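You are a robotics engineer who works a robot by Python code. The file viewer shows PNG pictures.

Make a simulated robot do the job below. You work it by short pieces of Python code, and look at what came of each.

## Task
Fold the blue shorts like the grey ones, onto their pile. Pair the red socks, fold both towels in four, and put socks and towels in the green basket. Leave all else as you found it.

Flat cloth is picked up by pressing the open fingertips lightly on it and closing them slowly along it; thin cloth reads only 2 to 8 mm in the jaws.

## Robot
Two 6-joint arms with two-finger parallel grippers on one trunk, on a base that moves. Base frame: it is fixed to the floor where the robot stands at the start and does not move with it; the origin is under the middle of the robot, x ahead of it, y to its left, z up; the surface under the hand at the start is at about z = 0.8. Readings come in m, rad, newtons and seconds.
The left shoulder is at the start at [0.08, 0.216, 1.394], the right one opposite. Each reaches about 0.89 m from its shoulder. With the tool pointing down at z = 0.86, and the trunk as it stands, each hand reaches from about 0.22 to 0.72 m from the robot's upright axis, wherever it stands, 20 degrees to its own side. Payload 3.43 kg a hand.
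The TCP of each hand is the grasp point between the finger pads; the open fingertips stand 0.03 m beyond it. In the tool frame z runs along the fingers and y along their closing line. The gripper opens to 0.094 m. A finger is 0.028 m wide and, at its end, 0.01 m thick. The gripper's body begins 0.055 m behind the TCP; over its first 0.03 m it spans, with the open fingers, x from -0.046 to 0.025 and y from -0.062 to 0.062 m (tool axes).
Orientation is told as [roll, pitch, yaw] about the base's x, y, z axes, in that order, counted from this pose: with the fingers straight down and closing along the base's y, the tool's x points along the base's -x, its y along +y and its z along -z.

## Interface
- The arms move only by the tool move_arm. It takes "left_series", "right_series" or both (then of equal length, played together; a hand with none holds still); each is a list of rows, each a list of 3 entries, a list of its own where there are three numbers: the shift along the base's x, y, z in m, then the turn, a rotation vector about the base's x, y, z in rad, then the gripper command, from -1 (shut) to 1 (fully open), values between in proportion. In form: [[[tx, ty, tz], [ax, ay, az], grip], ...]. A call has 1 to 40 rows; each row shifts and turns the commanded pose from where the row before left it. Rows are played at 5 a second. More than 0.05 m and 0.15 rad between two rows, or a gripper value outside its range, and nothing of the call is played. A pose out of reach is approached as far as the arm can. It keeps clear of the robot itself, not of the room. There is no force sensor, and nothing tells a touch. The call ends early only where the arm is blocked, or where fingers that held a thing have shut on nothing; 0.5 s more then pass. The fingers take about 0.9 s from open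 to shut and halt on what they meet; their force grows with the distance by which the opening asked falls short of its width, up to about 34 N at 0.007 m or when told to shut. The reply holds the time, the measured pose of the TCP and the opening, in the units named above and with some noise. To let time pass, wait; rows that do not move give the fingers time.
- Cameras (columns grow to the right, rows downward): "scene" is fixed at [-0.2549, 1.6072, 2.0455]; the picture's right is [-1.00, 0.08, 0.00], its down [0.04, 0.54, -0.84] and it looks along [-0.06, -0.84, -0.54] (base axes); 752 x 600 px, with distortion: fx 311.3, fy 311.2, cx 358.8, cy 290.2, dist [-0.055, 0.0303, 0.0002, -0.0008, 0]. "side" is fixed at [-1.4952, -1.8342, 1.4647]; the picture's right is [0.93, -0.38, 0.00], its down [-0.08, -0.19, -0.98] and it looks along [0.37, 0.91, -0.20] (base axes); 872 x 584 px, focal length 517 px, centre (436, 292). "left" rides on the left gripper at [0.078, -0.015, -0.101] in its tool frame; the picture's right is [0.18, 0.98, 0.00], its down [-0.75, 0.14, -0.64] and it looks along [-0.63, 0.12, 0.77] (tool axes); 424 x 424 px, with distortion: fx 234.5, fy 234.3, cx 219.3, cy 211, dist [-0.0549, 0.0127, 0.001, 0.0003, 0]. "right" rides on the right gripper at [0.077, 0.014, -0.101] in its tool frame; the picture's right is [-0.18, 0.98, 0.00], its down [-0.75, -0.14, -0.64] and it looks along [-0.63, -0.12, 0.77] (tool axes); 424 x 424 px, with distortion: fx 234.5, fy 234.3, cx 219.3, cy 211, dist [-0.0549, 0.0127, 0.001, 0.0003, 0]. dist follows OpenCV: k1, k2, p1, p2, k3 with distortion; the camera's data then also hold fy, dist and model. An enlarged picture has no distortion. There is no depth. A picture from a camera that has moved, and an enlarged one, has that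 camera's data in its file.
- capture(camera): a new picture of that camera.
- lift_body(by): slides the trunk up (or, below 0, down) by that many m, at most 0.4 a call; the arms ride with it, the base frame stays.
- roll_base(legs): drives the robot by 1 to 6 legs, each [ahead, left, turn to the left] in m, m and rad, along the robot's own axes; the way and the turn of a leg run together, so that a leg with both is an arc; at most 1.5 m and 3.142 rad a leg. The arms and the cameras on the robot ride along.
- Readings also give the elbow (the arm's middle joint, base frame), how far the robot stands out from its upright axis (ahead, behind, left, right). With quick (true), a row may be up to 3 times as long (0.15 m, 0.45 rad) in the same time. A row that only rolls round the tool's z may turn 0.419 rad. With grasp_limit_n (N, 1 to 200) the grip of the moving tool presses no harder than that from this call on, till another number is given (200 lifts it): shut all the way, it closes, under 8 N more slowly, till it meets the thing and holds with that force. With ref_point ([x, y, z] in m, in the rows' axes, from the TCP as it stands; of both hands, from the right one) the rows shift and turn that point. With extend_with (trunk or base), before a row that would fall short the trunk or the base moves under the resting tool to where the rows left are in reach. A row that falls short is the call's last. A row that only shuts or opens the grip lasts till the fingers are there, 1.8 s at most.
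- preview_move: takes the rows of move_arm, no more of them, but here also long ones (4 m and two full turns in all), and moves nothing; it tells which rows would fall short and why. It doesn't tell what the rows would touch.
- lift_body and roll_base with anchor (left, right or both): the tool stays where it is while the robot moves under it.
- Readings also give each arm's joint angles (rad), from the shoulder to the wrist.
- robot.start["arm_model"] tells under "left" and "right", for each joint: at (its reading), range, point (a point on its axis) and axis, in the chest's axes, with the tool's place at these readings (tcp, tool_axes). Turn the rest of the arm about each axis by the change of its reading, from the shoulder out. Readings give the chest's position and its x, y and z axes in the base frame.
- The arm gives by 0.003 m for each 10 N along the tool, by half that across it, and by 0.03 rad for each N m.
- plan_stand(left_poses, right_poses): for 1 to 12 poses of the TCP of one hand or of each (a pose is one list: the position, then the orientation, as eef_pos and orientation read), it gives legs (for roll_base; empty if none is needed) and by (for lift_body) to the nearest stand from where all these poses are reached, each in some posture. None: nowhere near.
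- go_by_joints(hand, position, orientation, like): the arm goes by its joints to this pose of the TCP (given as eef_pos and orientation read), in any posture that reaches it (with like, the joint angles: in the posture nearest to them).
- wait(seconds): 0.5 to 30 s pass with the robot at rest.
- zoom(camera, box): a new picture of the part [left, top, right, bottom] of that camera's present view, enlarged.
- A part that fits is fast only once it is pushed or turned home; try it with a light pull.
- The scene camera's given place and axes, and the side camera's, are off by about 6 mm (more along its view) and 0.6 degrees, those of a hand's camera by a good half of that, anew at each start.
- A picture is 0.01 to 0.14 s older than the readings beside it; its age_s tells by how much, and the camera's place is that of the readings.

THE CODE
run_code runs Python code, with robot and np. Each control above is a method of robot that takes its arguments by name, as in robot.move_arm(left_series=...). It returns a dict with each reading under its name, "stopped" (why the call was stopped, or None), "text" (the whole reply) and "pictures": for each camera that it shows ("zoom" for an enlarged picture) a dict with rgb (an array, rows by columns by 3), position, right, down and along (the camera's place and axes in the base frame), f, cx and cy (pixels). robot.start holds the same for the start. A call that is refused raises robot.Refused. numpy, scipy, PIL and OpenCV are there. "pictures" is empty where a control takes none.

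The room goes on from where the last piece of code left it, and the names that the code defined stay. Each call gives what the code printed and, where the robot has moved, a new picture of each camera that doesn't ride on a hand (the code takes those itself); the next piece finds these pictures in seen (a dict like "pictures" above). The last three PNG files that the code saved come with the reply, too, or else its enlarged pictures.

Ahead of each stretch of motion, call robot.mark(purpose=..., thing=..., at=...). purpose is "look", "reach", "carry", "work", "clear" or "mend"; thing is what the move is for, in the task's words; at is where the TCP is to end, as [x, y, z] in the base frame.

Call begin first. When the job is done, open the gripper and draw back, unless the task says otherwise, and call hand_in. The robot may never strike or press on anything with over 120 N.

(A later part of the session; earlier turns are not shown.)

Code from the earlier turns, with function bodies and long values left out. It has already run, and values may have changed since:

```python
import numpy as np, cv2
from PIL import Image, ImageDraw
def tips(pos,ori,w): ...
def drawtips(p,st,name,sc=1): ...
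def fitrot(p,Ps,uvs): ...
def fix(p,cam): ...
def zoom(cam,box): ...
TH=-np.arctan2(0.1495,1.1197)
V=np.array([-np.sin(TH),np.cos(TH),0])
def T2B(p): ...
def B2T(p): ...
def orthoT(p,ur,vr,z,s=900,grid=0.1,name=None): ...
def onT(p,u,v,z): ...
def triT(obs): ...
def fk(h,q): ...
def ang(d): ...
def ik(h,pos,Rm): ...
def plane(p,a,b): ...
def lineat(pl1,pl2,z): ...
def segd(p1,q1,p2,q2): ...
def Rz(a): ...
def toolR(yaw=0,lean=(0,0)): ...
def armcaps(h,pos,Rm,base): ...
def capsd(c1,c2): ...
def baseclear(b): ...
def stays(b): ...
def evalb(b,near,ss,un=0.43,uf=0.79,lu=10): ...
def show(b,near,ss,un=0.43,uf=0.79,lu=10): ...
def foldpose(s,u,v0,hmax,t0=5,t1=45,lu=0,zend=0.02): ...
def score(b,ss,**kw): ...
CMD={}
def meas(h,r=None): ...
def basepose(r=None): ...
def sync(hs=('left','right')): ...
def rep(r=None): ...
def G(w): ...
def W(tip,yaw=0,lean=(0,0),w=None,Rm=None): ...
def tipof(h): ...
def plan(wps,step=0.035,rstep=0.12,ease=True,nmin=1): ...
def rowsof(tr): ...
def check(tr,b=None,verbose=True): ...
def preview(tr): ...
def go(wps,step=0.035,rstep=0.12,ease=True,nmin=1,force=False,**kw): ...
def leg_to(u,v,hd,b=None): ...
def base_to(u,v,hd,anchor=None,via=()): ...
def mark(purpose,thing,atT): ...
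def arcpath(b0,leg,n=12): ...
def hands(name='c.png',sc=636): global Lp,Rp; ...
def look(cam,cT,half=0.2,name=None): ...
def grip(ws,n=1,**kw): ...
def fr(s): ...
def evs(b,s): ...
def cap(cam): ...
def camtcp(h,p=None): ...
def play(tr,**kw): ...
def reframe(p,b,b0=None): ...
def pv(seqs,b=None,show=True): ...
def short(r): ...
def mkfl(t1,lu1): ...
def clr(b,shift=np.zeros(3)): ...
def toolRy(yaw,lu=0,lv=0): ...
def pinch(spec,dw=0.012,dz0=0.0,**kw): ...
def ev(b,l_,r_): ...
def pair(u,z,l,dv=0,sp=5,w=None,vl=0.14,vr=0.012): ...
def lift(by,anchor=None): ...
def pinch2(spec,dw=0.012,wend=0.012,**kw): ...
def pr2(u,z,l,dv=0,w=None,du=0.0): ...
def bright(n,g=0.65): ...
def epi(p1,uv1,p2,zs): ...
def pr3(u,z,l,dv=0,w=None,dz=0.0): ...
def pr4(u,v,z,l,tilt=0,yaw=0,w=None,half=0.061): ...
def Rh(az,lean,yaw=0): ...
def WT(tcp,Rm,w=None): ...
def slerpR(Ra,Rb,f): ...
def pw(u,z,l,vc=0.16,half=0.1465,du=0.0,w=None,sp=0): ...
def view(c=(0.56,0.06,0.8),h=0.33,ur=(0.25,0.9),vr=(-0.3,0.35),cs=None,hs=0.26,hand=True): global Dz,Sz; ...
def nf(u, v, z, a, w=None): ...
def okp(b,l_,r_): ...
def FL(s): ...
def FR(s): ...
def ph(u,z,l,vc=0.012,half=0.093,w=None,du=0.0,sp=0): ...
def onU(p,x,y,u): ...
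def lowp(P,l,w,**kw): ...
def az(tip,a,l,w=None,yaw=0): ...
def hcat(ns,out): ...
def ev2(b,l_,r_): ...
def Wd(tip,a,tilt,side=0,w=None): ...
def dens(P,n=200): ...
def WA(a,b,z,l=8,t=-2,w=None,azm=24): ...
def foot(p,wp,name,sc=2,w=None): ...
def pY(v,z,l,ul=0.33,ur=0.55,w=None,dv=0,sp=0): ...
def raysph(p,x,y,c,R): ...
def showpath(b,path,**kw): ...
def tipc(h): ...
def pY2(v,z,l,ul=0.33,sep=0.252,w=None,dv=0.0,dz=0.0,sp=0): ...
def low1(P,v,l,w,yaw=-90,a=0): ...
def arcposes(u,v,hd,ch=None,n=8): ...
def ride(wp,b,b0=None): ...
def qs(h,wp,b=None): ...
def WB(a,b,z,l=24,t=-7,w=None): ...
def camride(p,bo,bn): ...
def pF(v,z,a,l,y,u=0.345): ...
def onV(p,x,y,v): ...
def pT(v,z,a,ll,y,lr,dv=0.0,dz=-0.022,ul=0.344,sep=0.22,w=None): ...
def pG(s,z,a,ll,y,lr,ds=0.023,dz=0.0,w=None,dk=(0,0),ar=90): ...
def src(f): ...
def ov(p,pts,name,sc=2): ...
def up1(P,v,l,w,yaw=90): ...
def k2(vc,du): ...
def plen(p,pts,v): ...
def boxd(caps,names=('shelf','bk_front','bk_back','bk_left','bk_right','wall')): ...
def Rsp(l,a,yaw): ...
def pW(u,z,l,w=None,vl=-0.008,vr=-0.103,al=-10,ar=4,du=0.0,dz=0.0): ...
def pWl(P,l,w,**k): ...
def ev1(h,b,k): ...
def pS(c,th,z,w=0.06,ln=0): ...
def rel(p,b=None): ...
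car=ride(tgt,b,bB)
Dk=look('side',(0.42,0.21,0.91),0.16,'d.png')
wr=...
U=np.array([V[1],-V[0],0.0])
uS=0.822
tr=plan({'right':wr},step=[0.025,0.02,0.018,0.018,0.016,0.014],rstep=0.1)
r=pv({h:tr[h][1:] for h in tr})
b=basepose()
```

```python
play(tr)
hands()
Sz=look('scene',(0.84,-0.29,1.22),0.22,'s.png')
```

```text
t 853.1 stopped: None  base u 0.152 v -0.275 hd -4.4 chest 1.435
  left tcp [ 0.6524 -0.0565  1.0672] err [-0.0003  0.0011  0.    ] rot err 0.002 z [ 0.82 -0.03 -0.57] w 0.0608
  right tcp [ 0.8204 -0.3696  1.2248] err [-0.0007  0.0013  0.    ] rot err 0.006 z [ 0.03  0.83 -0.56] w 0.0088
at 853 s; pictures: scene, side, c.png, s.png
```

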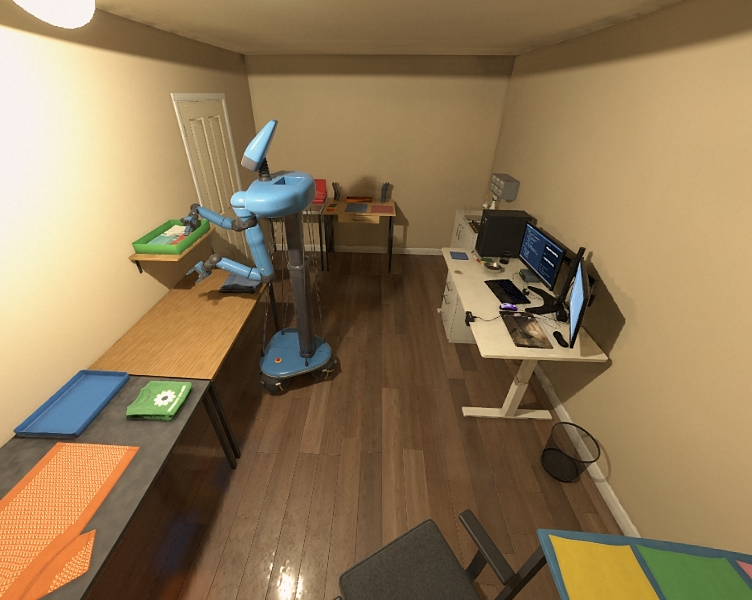

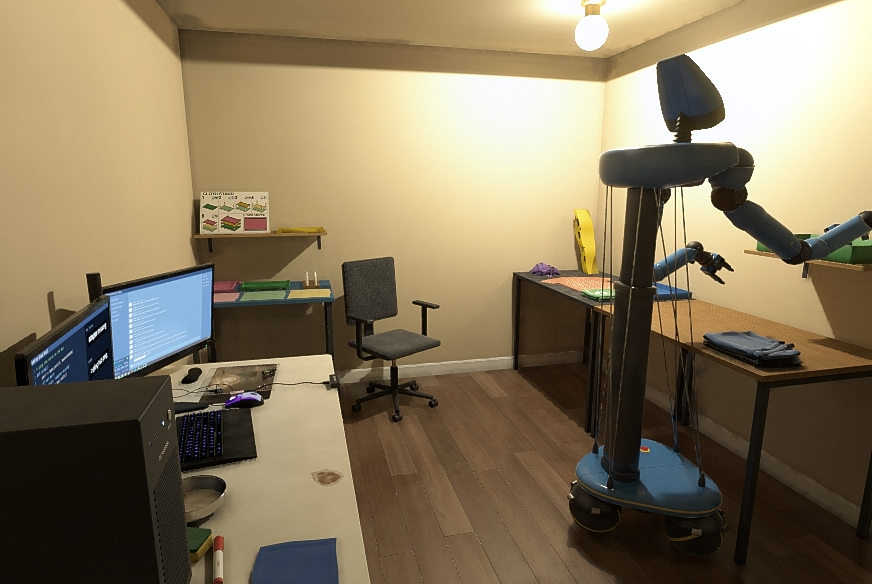

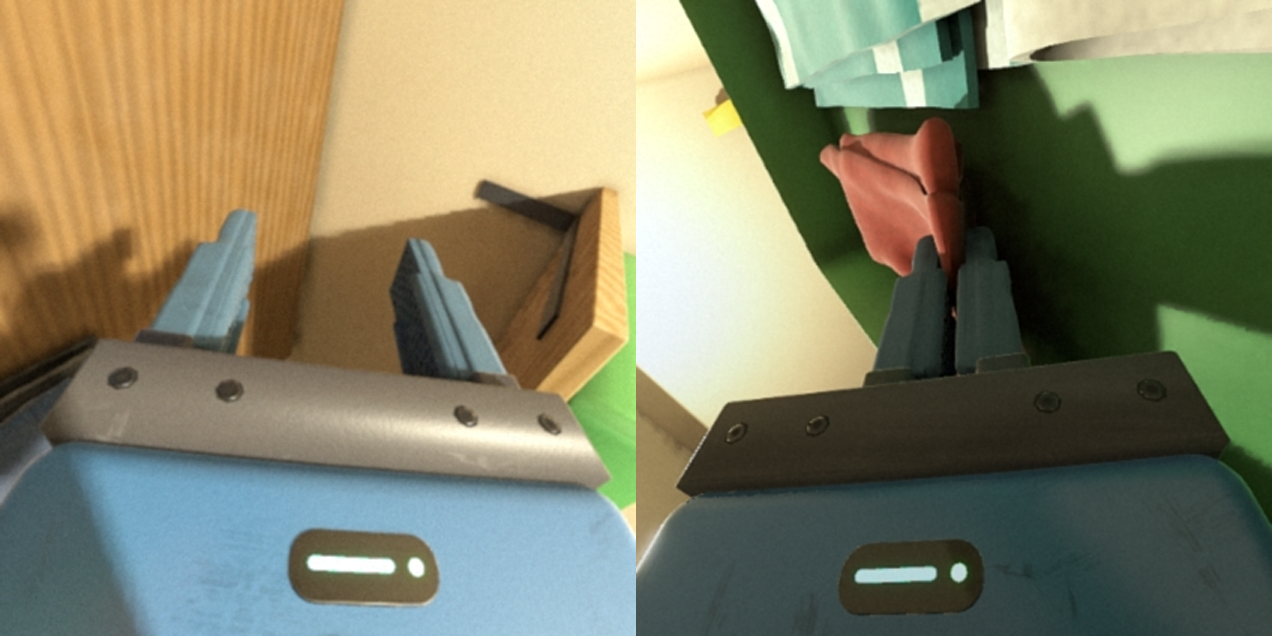

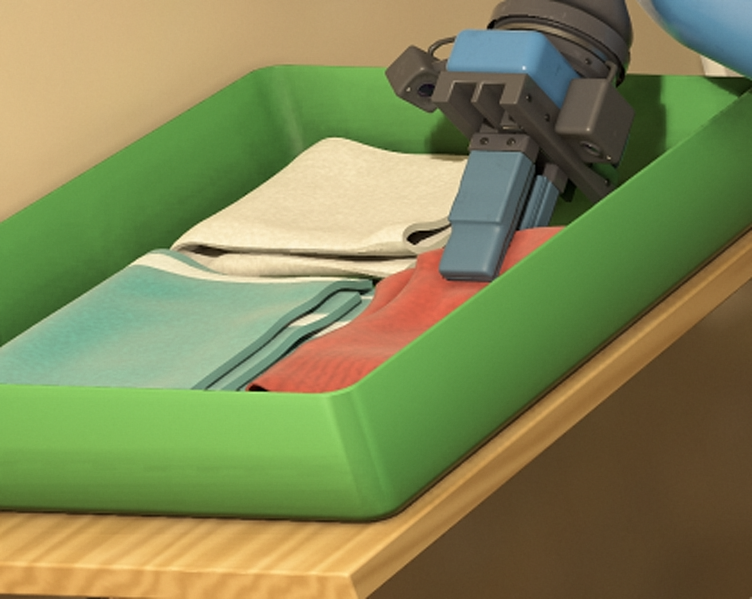

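```python
mark('clear','red socks',(0.66,-0.42,1.35))
wr=[az((uS,-0.386,1.211),87,55,0.032,90),az((uS,-0.393,1.26),80,56,0.036,90),az((0.80,-0.39,1.33),60,60,0.046,90)]
CM=dict(CMD); CMD['right']=(CMD['right'][0],CMD['right'][1],0.032)
tr=plan({'right':wr},step=[0.014,0.025,0.03],rstep=0.12)
CMD['right']=CM['right']
w_=check(tr); r=pv({h:tr[h][1:] for h in tr}); print(short(r))
if not short(r):
    grip({'right':0.032})
    play(tr)
    hands()
    Sz=look('scene',(0.87,-0.3,1.21),0.24,'s.png')
```

```text
rows 9 {'ml': (0.256, 9), 'mr': (0.11, 3), 'arms': (0.304, 0), 'stay': (0.084, 9), 'box': (0.006, 4), 'low': (0.24, 0)}
every row is in reach
[]
t 854.1 stopped: None  base u 0.152 v -0.275 hd -4.4 chest 1.435
  left tcp [ 0.6524 -0.0566  1.0673] err [-0.0003  0.001   0.0001] rot err 0.002 z [ 0.82 -0.03 -0.57] w 0.0608
  right tcp [ 0.821  -0.3696  1.2249] err [-0.0001  0.0013  0.0001] rot err 0.001 z [ 0.03  0.83 -0.56] w 0.0316
t 856.6 stopped: None  base u 0.152 v -0.275 hd -4.4 chest 1.435
  left tcp [ 0.6524 -0.0565  1.0672] err [-0.0003  0.0011  0.    ] rot err 0.002 z [ 0.82 -0.03 -0.57] w 0.0608
  right tcp [ 0.786  -0.4112  1.3453] err [-0.001   0.0013  0.0003] rot err 0.004 z [ 0.43  0.75 -0.5 ] w 0.0448
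at 857 s; pictures: scene, side, c.png, s.png
```

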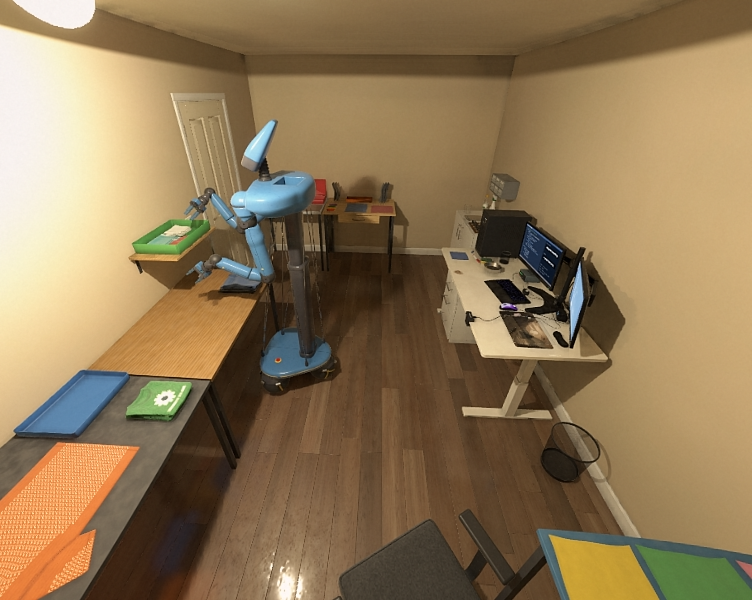

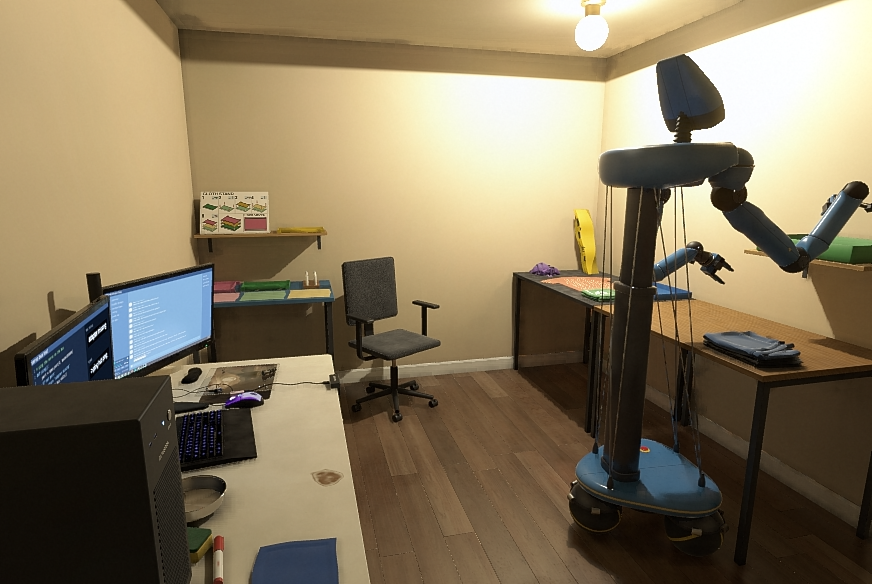

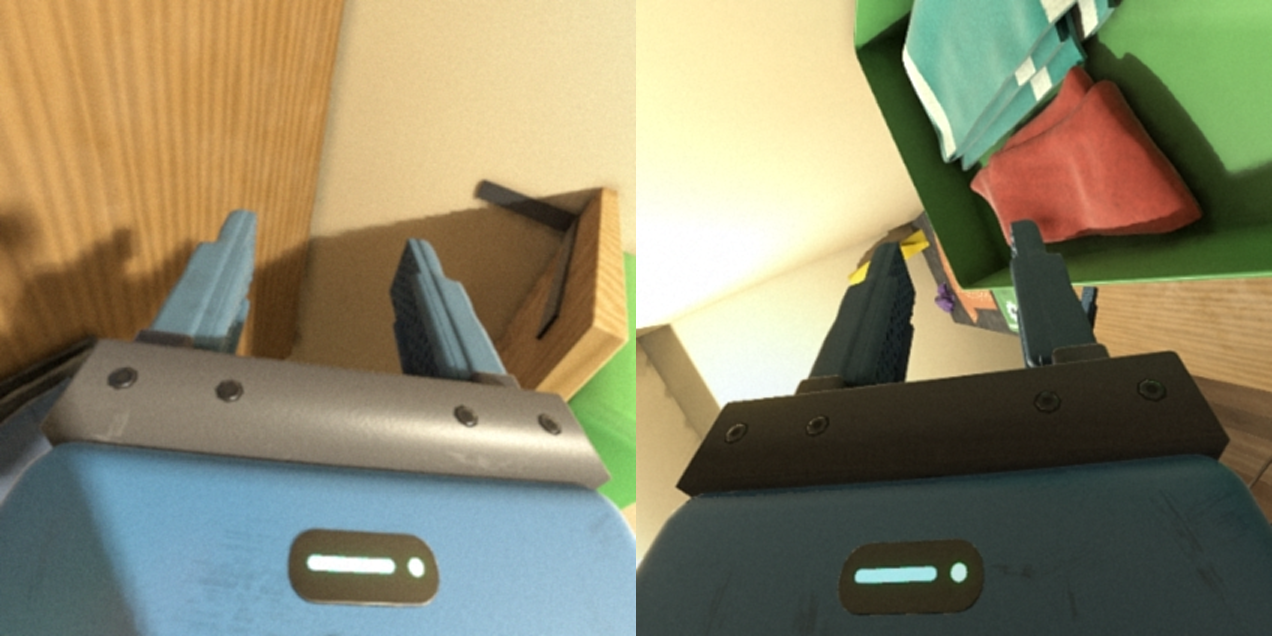

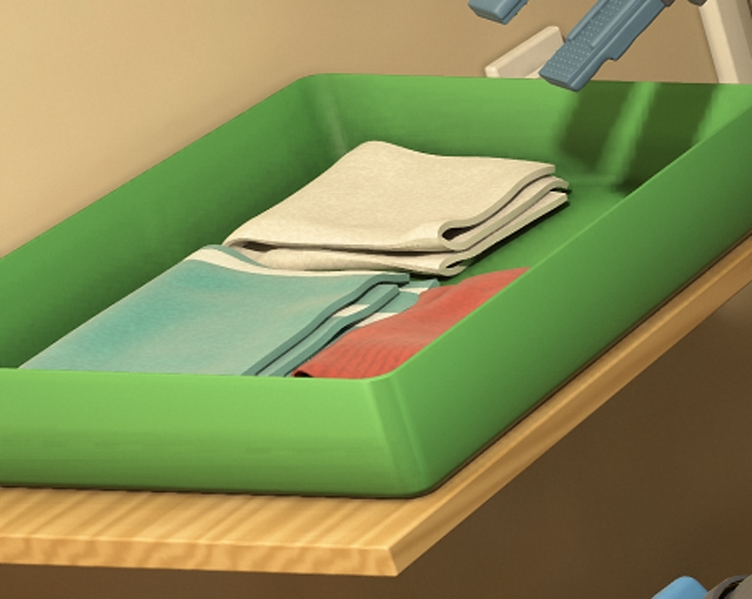

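```python
Z=robot.zoom(camera='right',box=[165,0,405,240])['pictures']['zoom']['rgb']
Pz=look('side',(0.5,-0.42,0.84),0.22,'p.png')
a=cv2.resize(Z,(584,584)); Image.fromarray(np.hstack([a,Pz['rgb']])).save('z.png')
s0=robot.start['pictures']; 
now={c:robot.capture(camera=c)['pictures'][c]['rgb'] for c in ('scene','side')}
rows=[]
for c in ('scene','side'):
    A=s0[c]['rgb']; B=now[c]
    d=cv2.GaussianBlur(np.abs(A.astype(float)-B.astype(float)).max(2),(0,0),1.0)
    im=np.hstack([A,np.repeat(np.clip(d*3,0,255)[:,:,None],3,2).astype(np.uint8)])
    Image.fromarray(im).save('cmp_%s.png'%c)
```

```text
at 857 s; pictures: z.png, cmp_scene.png, cmp_side.png
```

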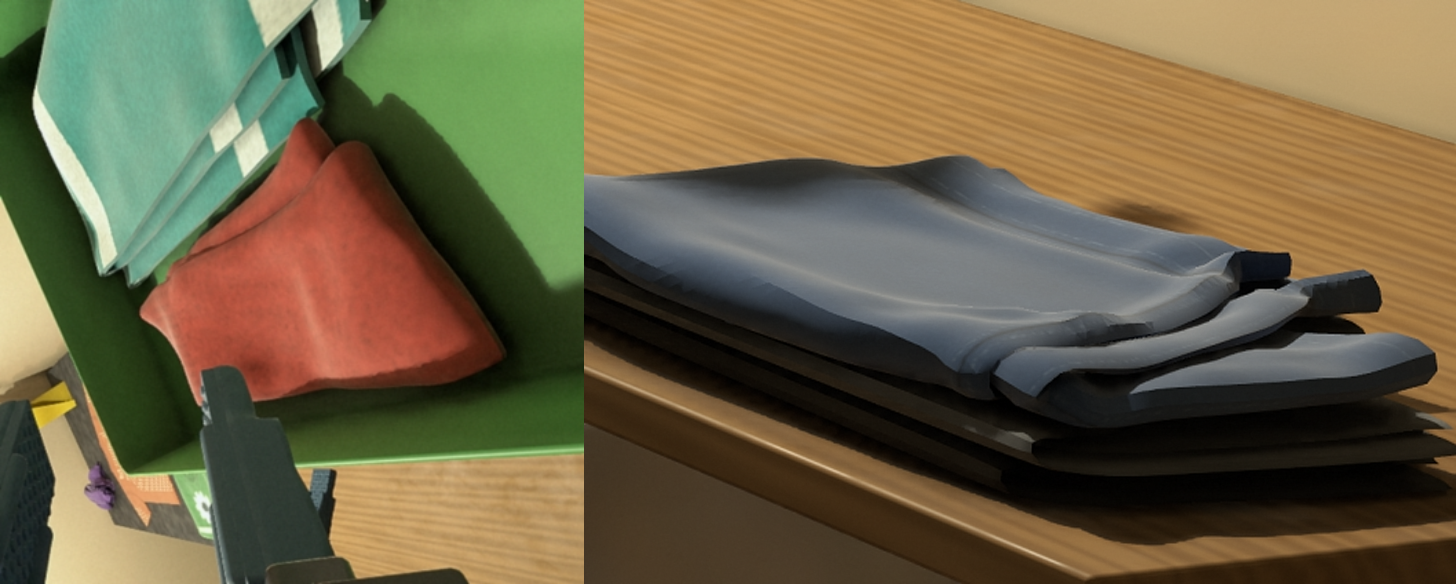

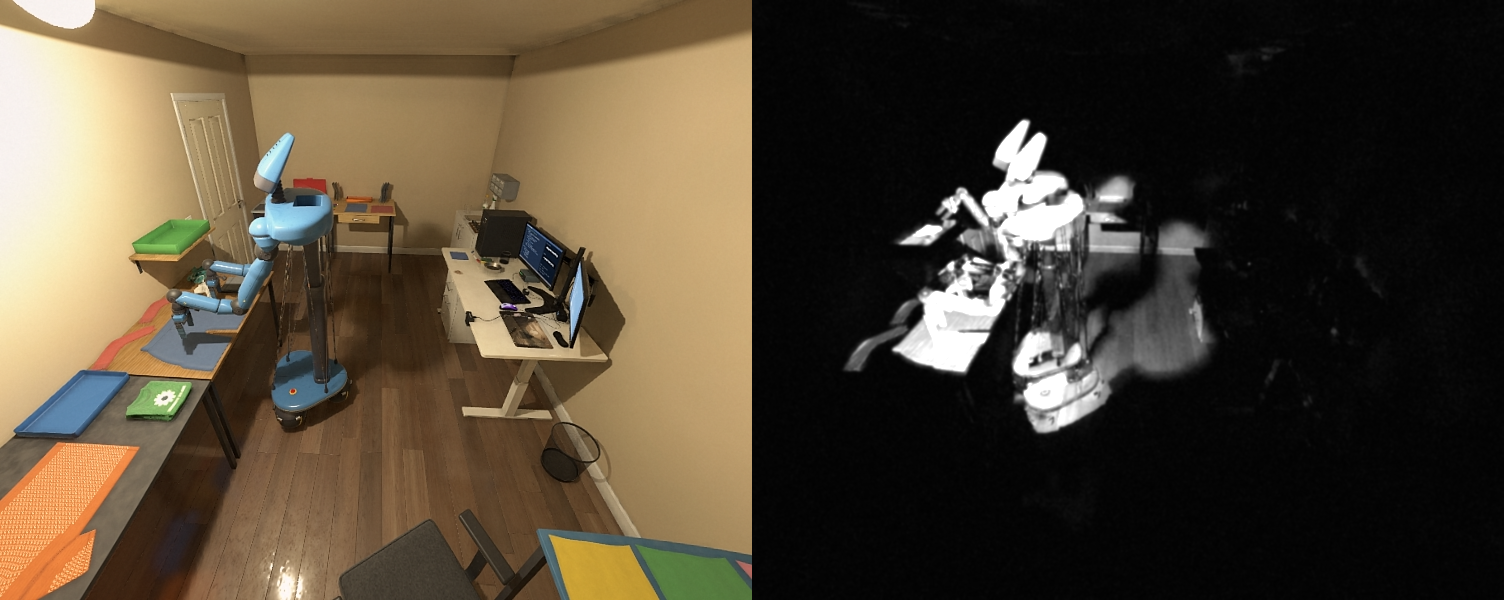

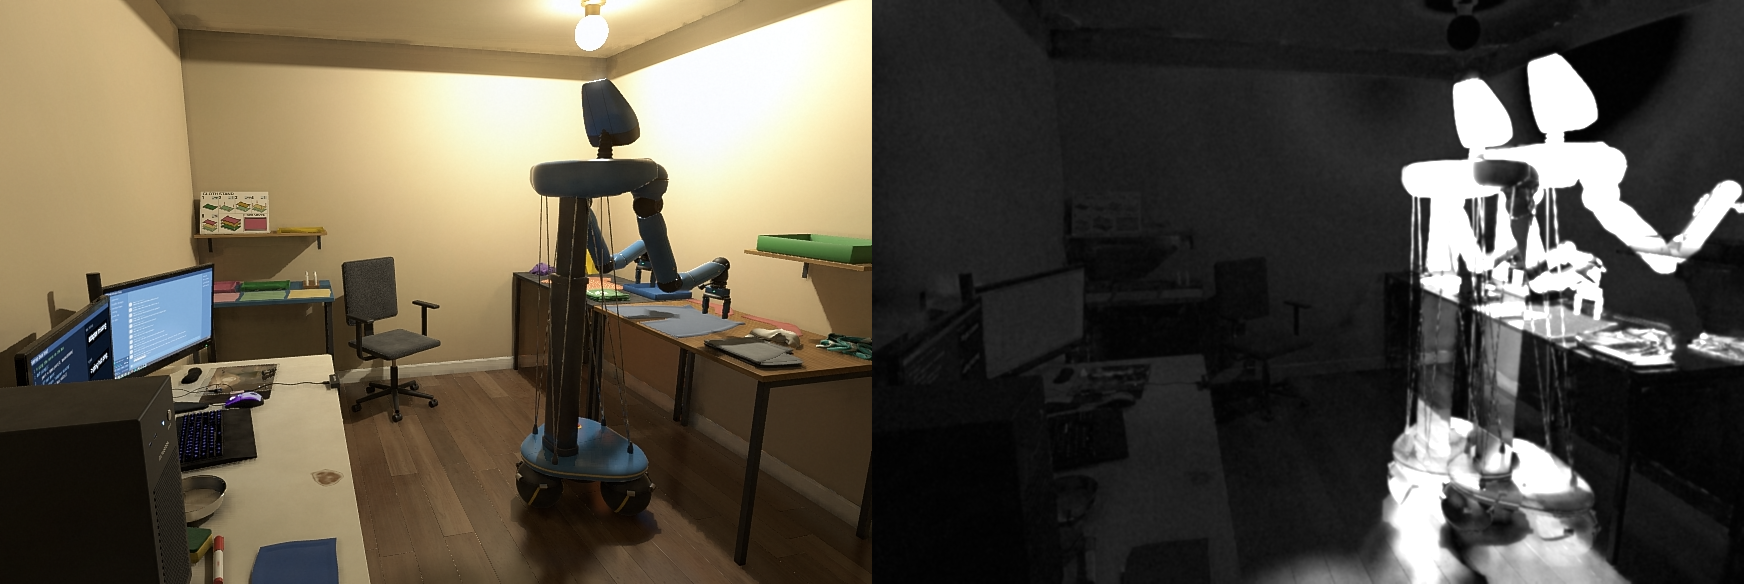

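```python
mark('clear','green basket',(0.47,-0.43,1.35))
pl,Rl,_=CMD['left']
tr=plan({'right':[az((0.745,-0.41,1.345),35,64,0.094,90)],'left':[(pl-0.015*Rl[:,2],Rl,0.094)]},step=0.03,rstep=0.12)
w_=check(tr); r=pv({h:tr[h][1:] for h in tr}); print(short(r))
if not short(r): play(tr)
b=basepose(); base_to(b[0]-0.25,b[1],np.degrees(b[2]))
Sz=look('scene',(0.9,-0.33,1.21),0.3,'s.png'); Pz=look('scene',(0.5,-0.42,0.84),0.26,'p.png'); Dz=look('side',(0.5,-0.42,0.84),0.26,'d.png'); bright('d.png',0.7)
```

```text
rows 5 {'ml': (0.206, 5), 'mr': (0.196, 0), 'arms': (0.307, 0), 'stay': (0.084, 5), 'box': (0.062, 0), 'low': (0.24, 0)}
every row is in reach
[]
t 858.0 stopped: None  base u 0.152 v -0.275 hd -4.4 chest 1.435
  left tcp [ 0.6398 -0.056   1.0761] err [-0.0006  0.0011  0.0003] rot err 0.001 z [ 0.82 -0.03 -0.57] w 0.0936
  right tcp [ 0.7219 -0.4237  1.3588] err [-0.001   0.0018  0.0006] rot err 0.005 z [ 0.74  0.51 -0.43] w 0.0940
t 860.4 stopped: None  base u -0.098 v -0.275 hd -4.7 chest 1.435
  left tcp [ 0.3909 -0.056   1.0765] err [0. 0. 0.] rot err 0.000 z [ 0.82 -0.03 -0.57] w 0.0936
  right tcp [ 0.4721 -0.4238  1.3593] err [0. 0. 0.] rot err 0.000 z [ 0.74  0.51 -0.44] w 0.0940
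at 860 s; pictures: scene, side, s.png, p.png, d.png
```

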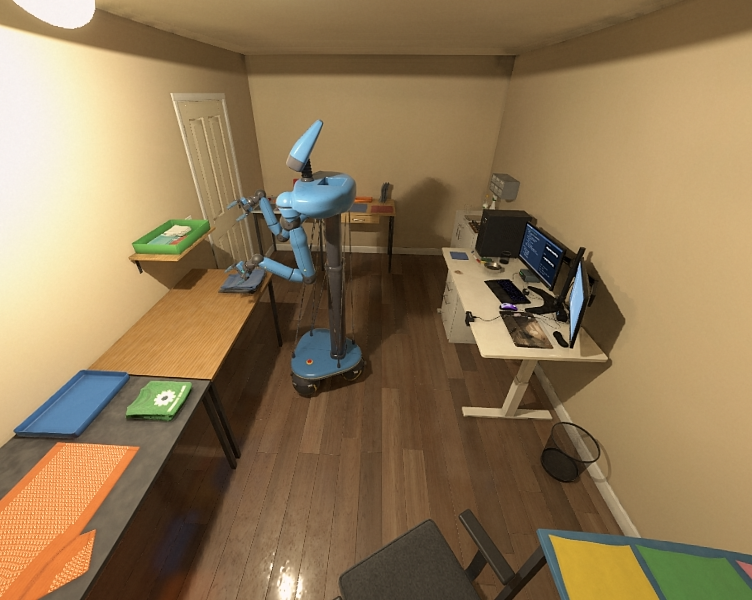

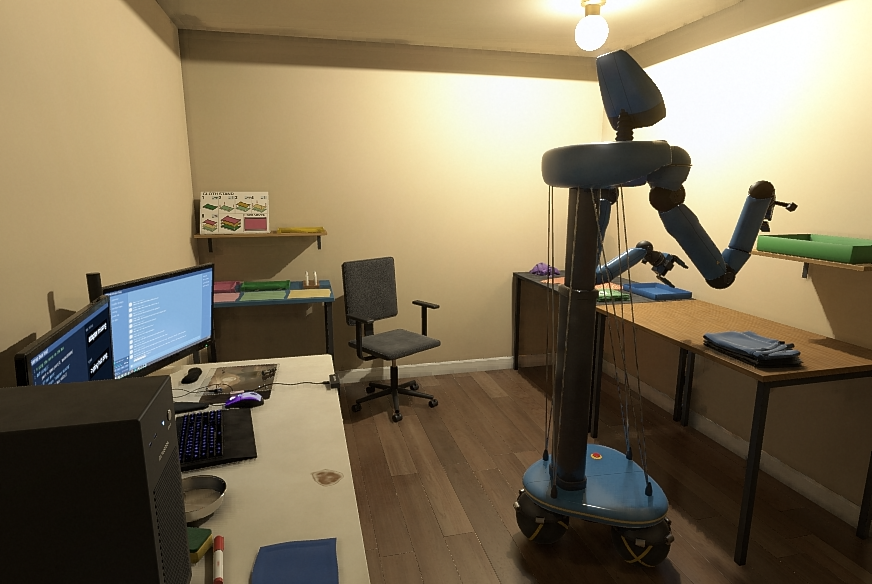

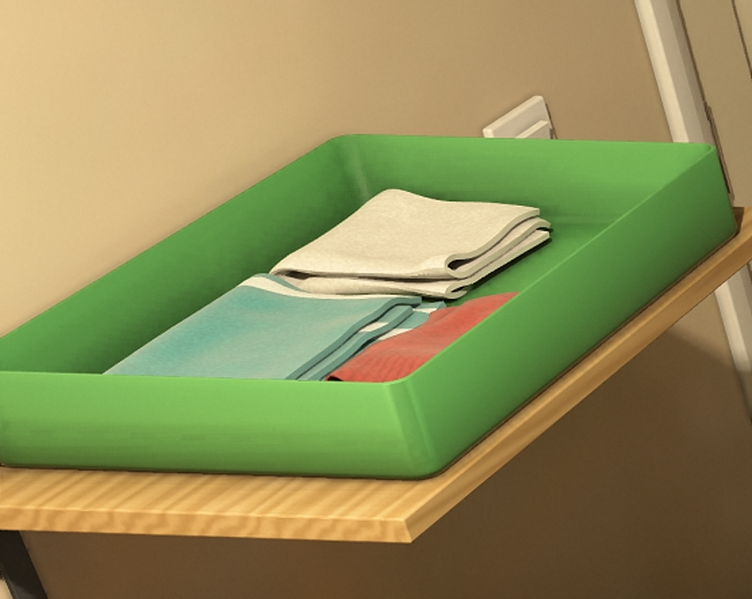

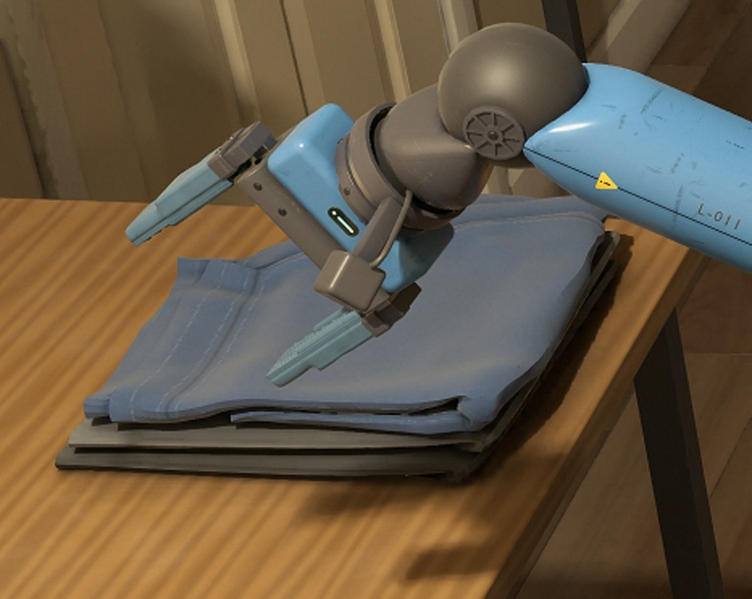

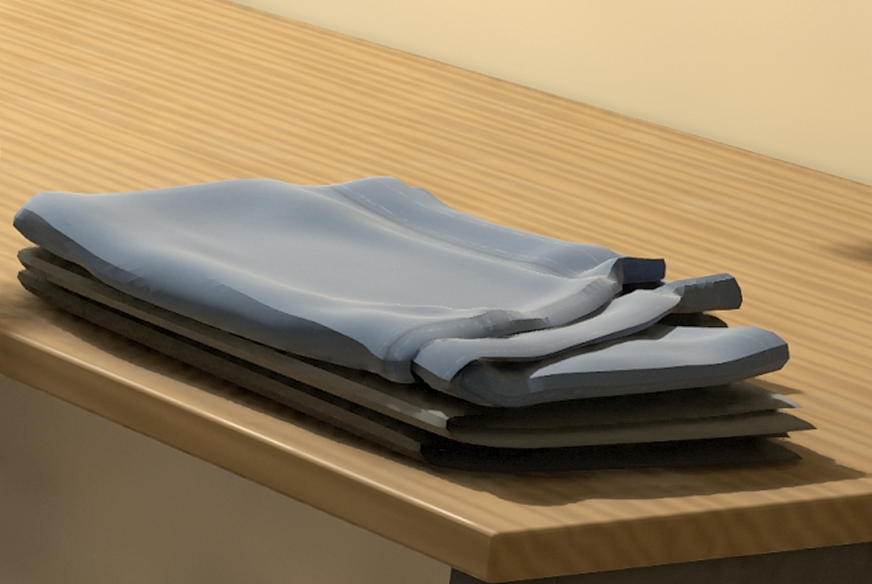

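Request:
hand_in()

```text
Handed in.
```

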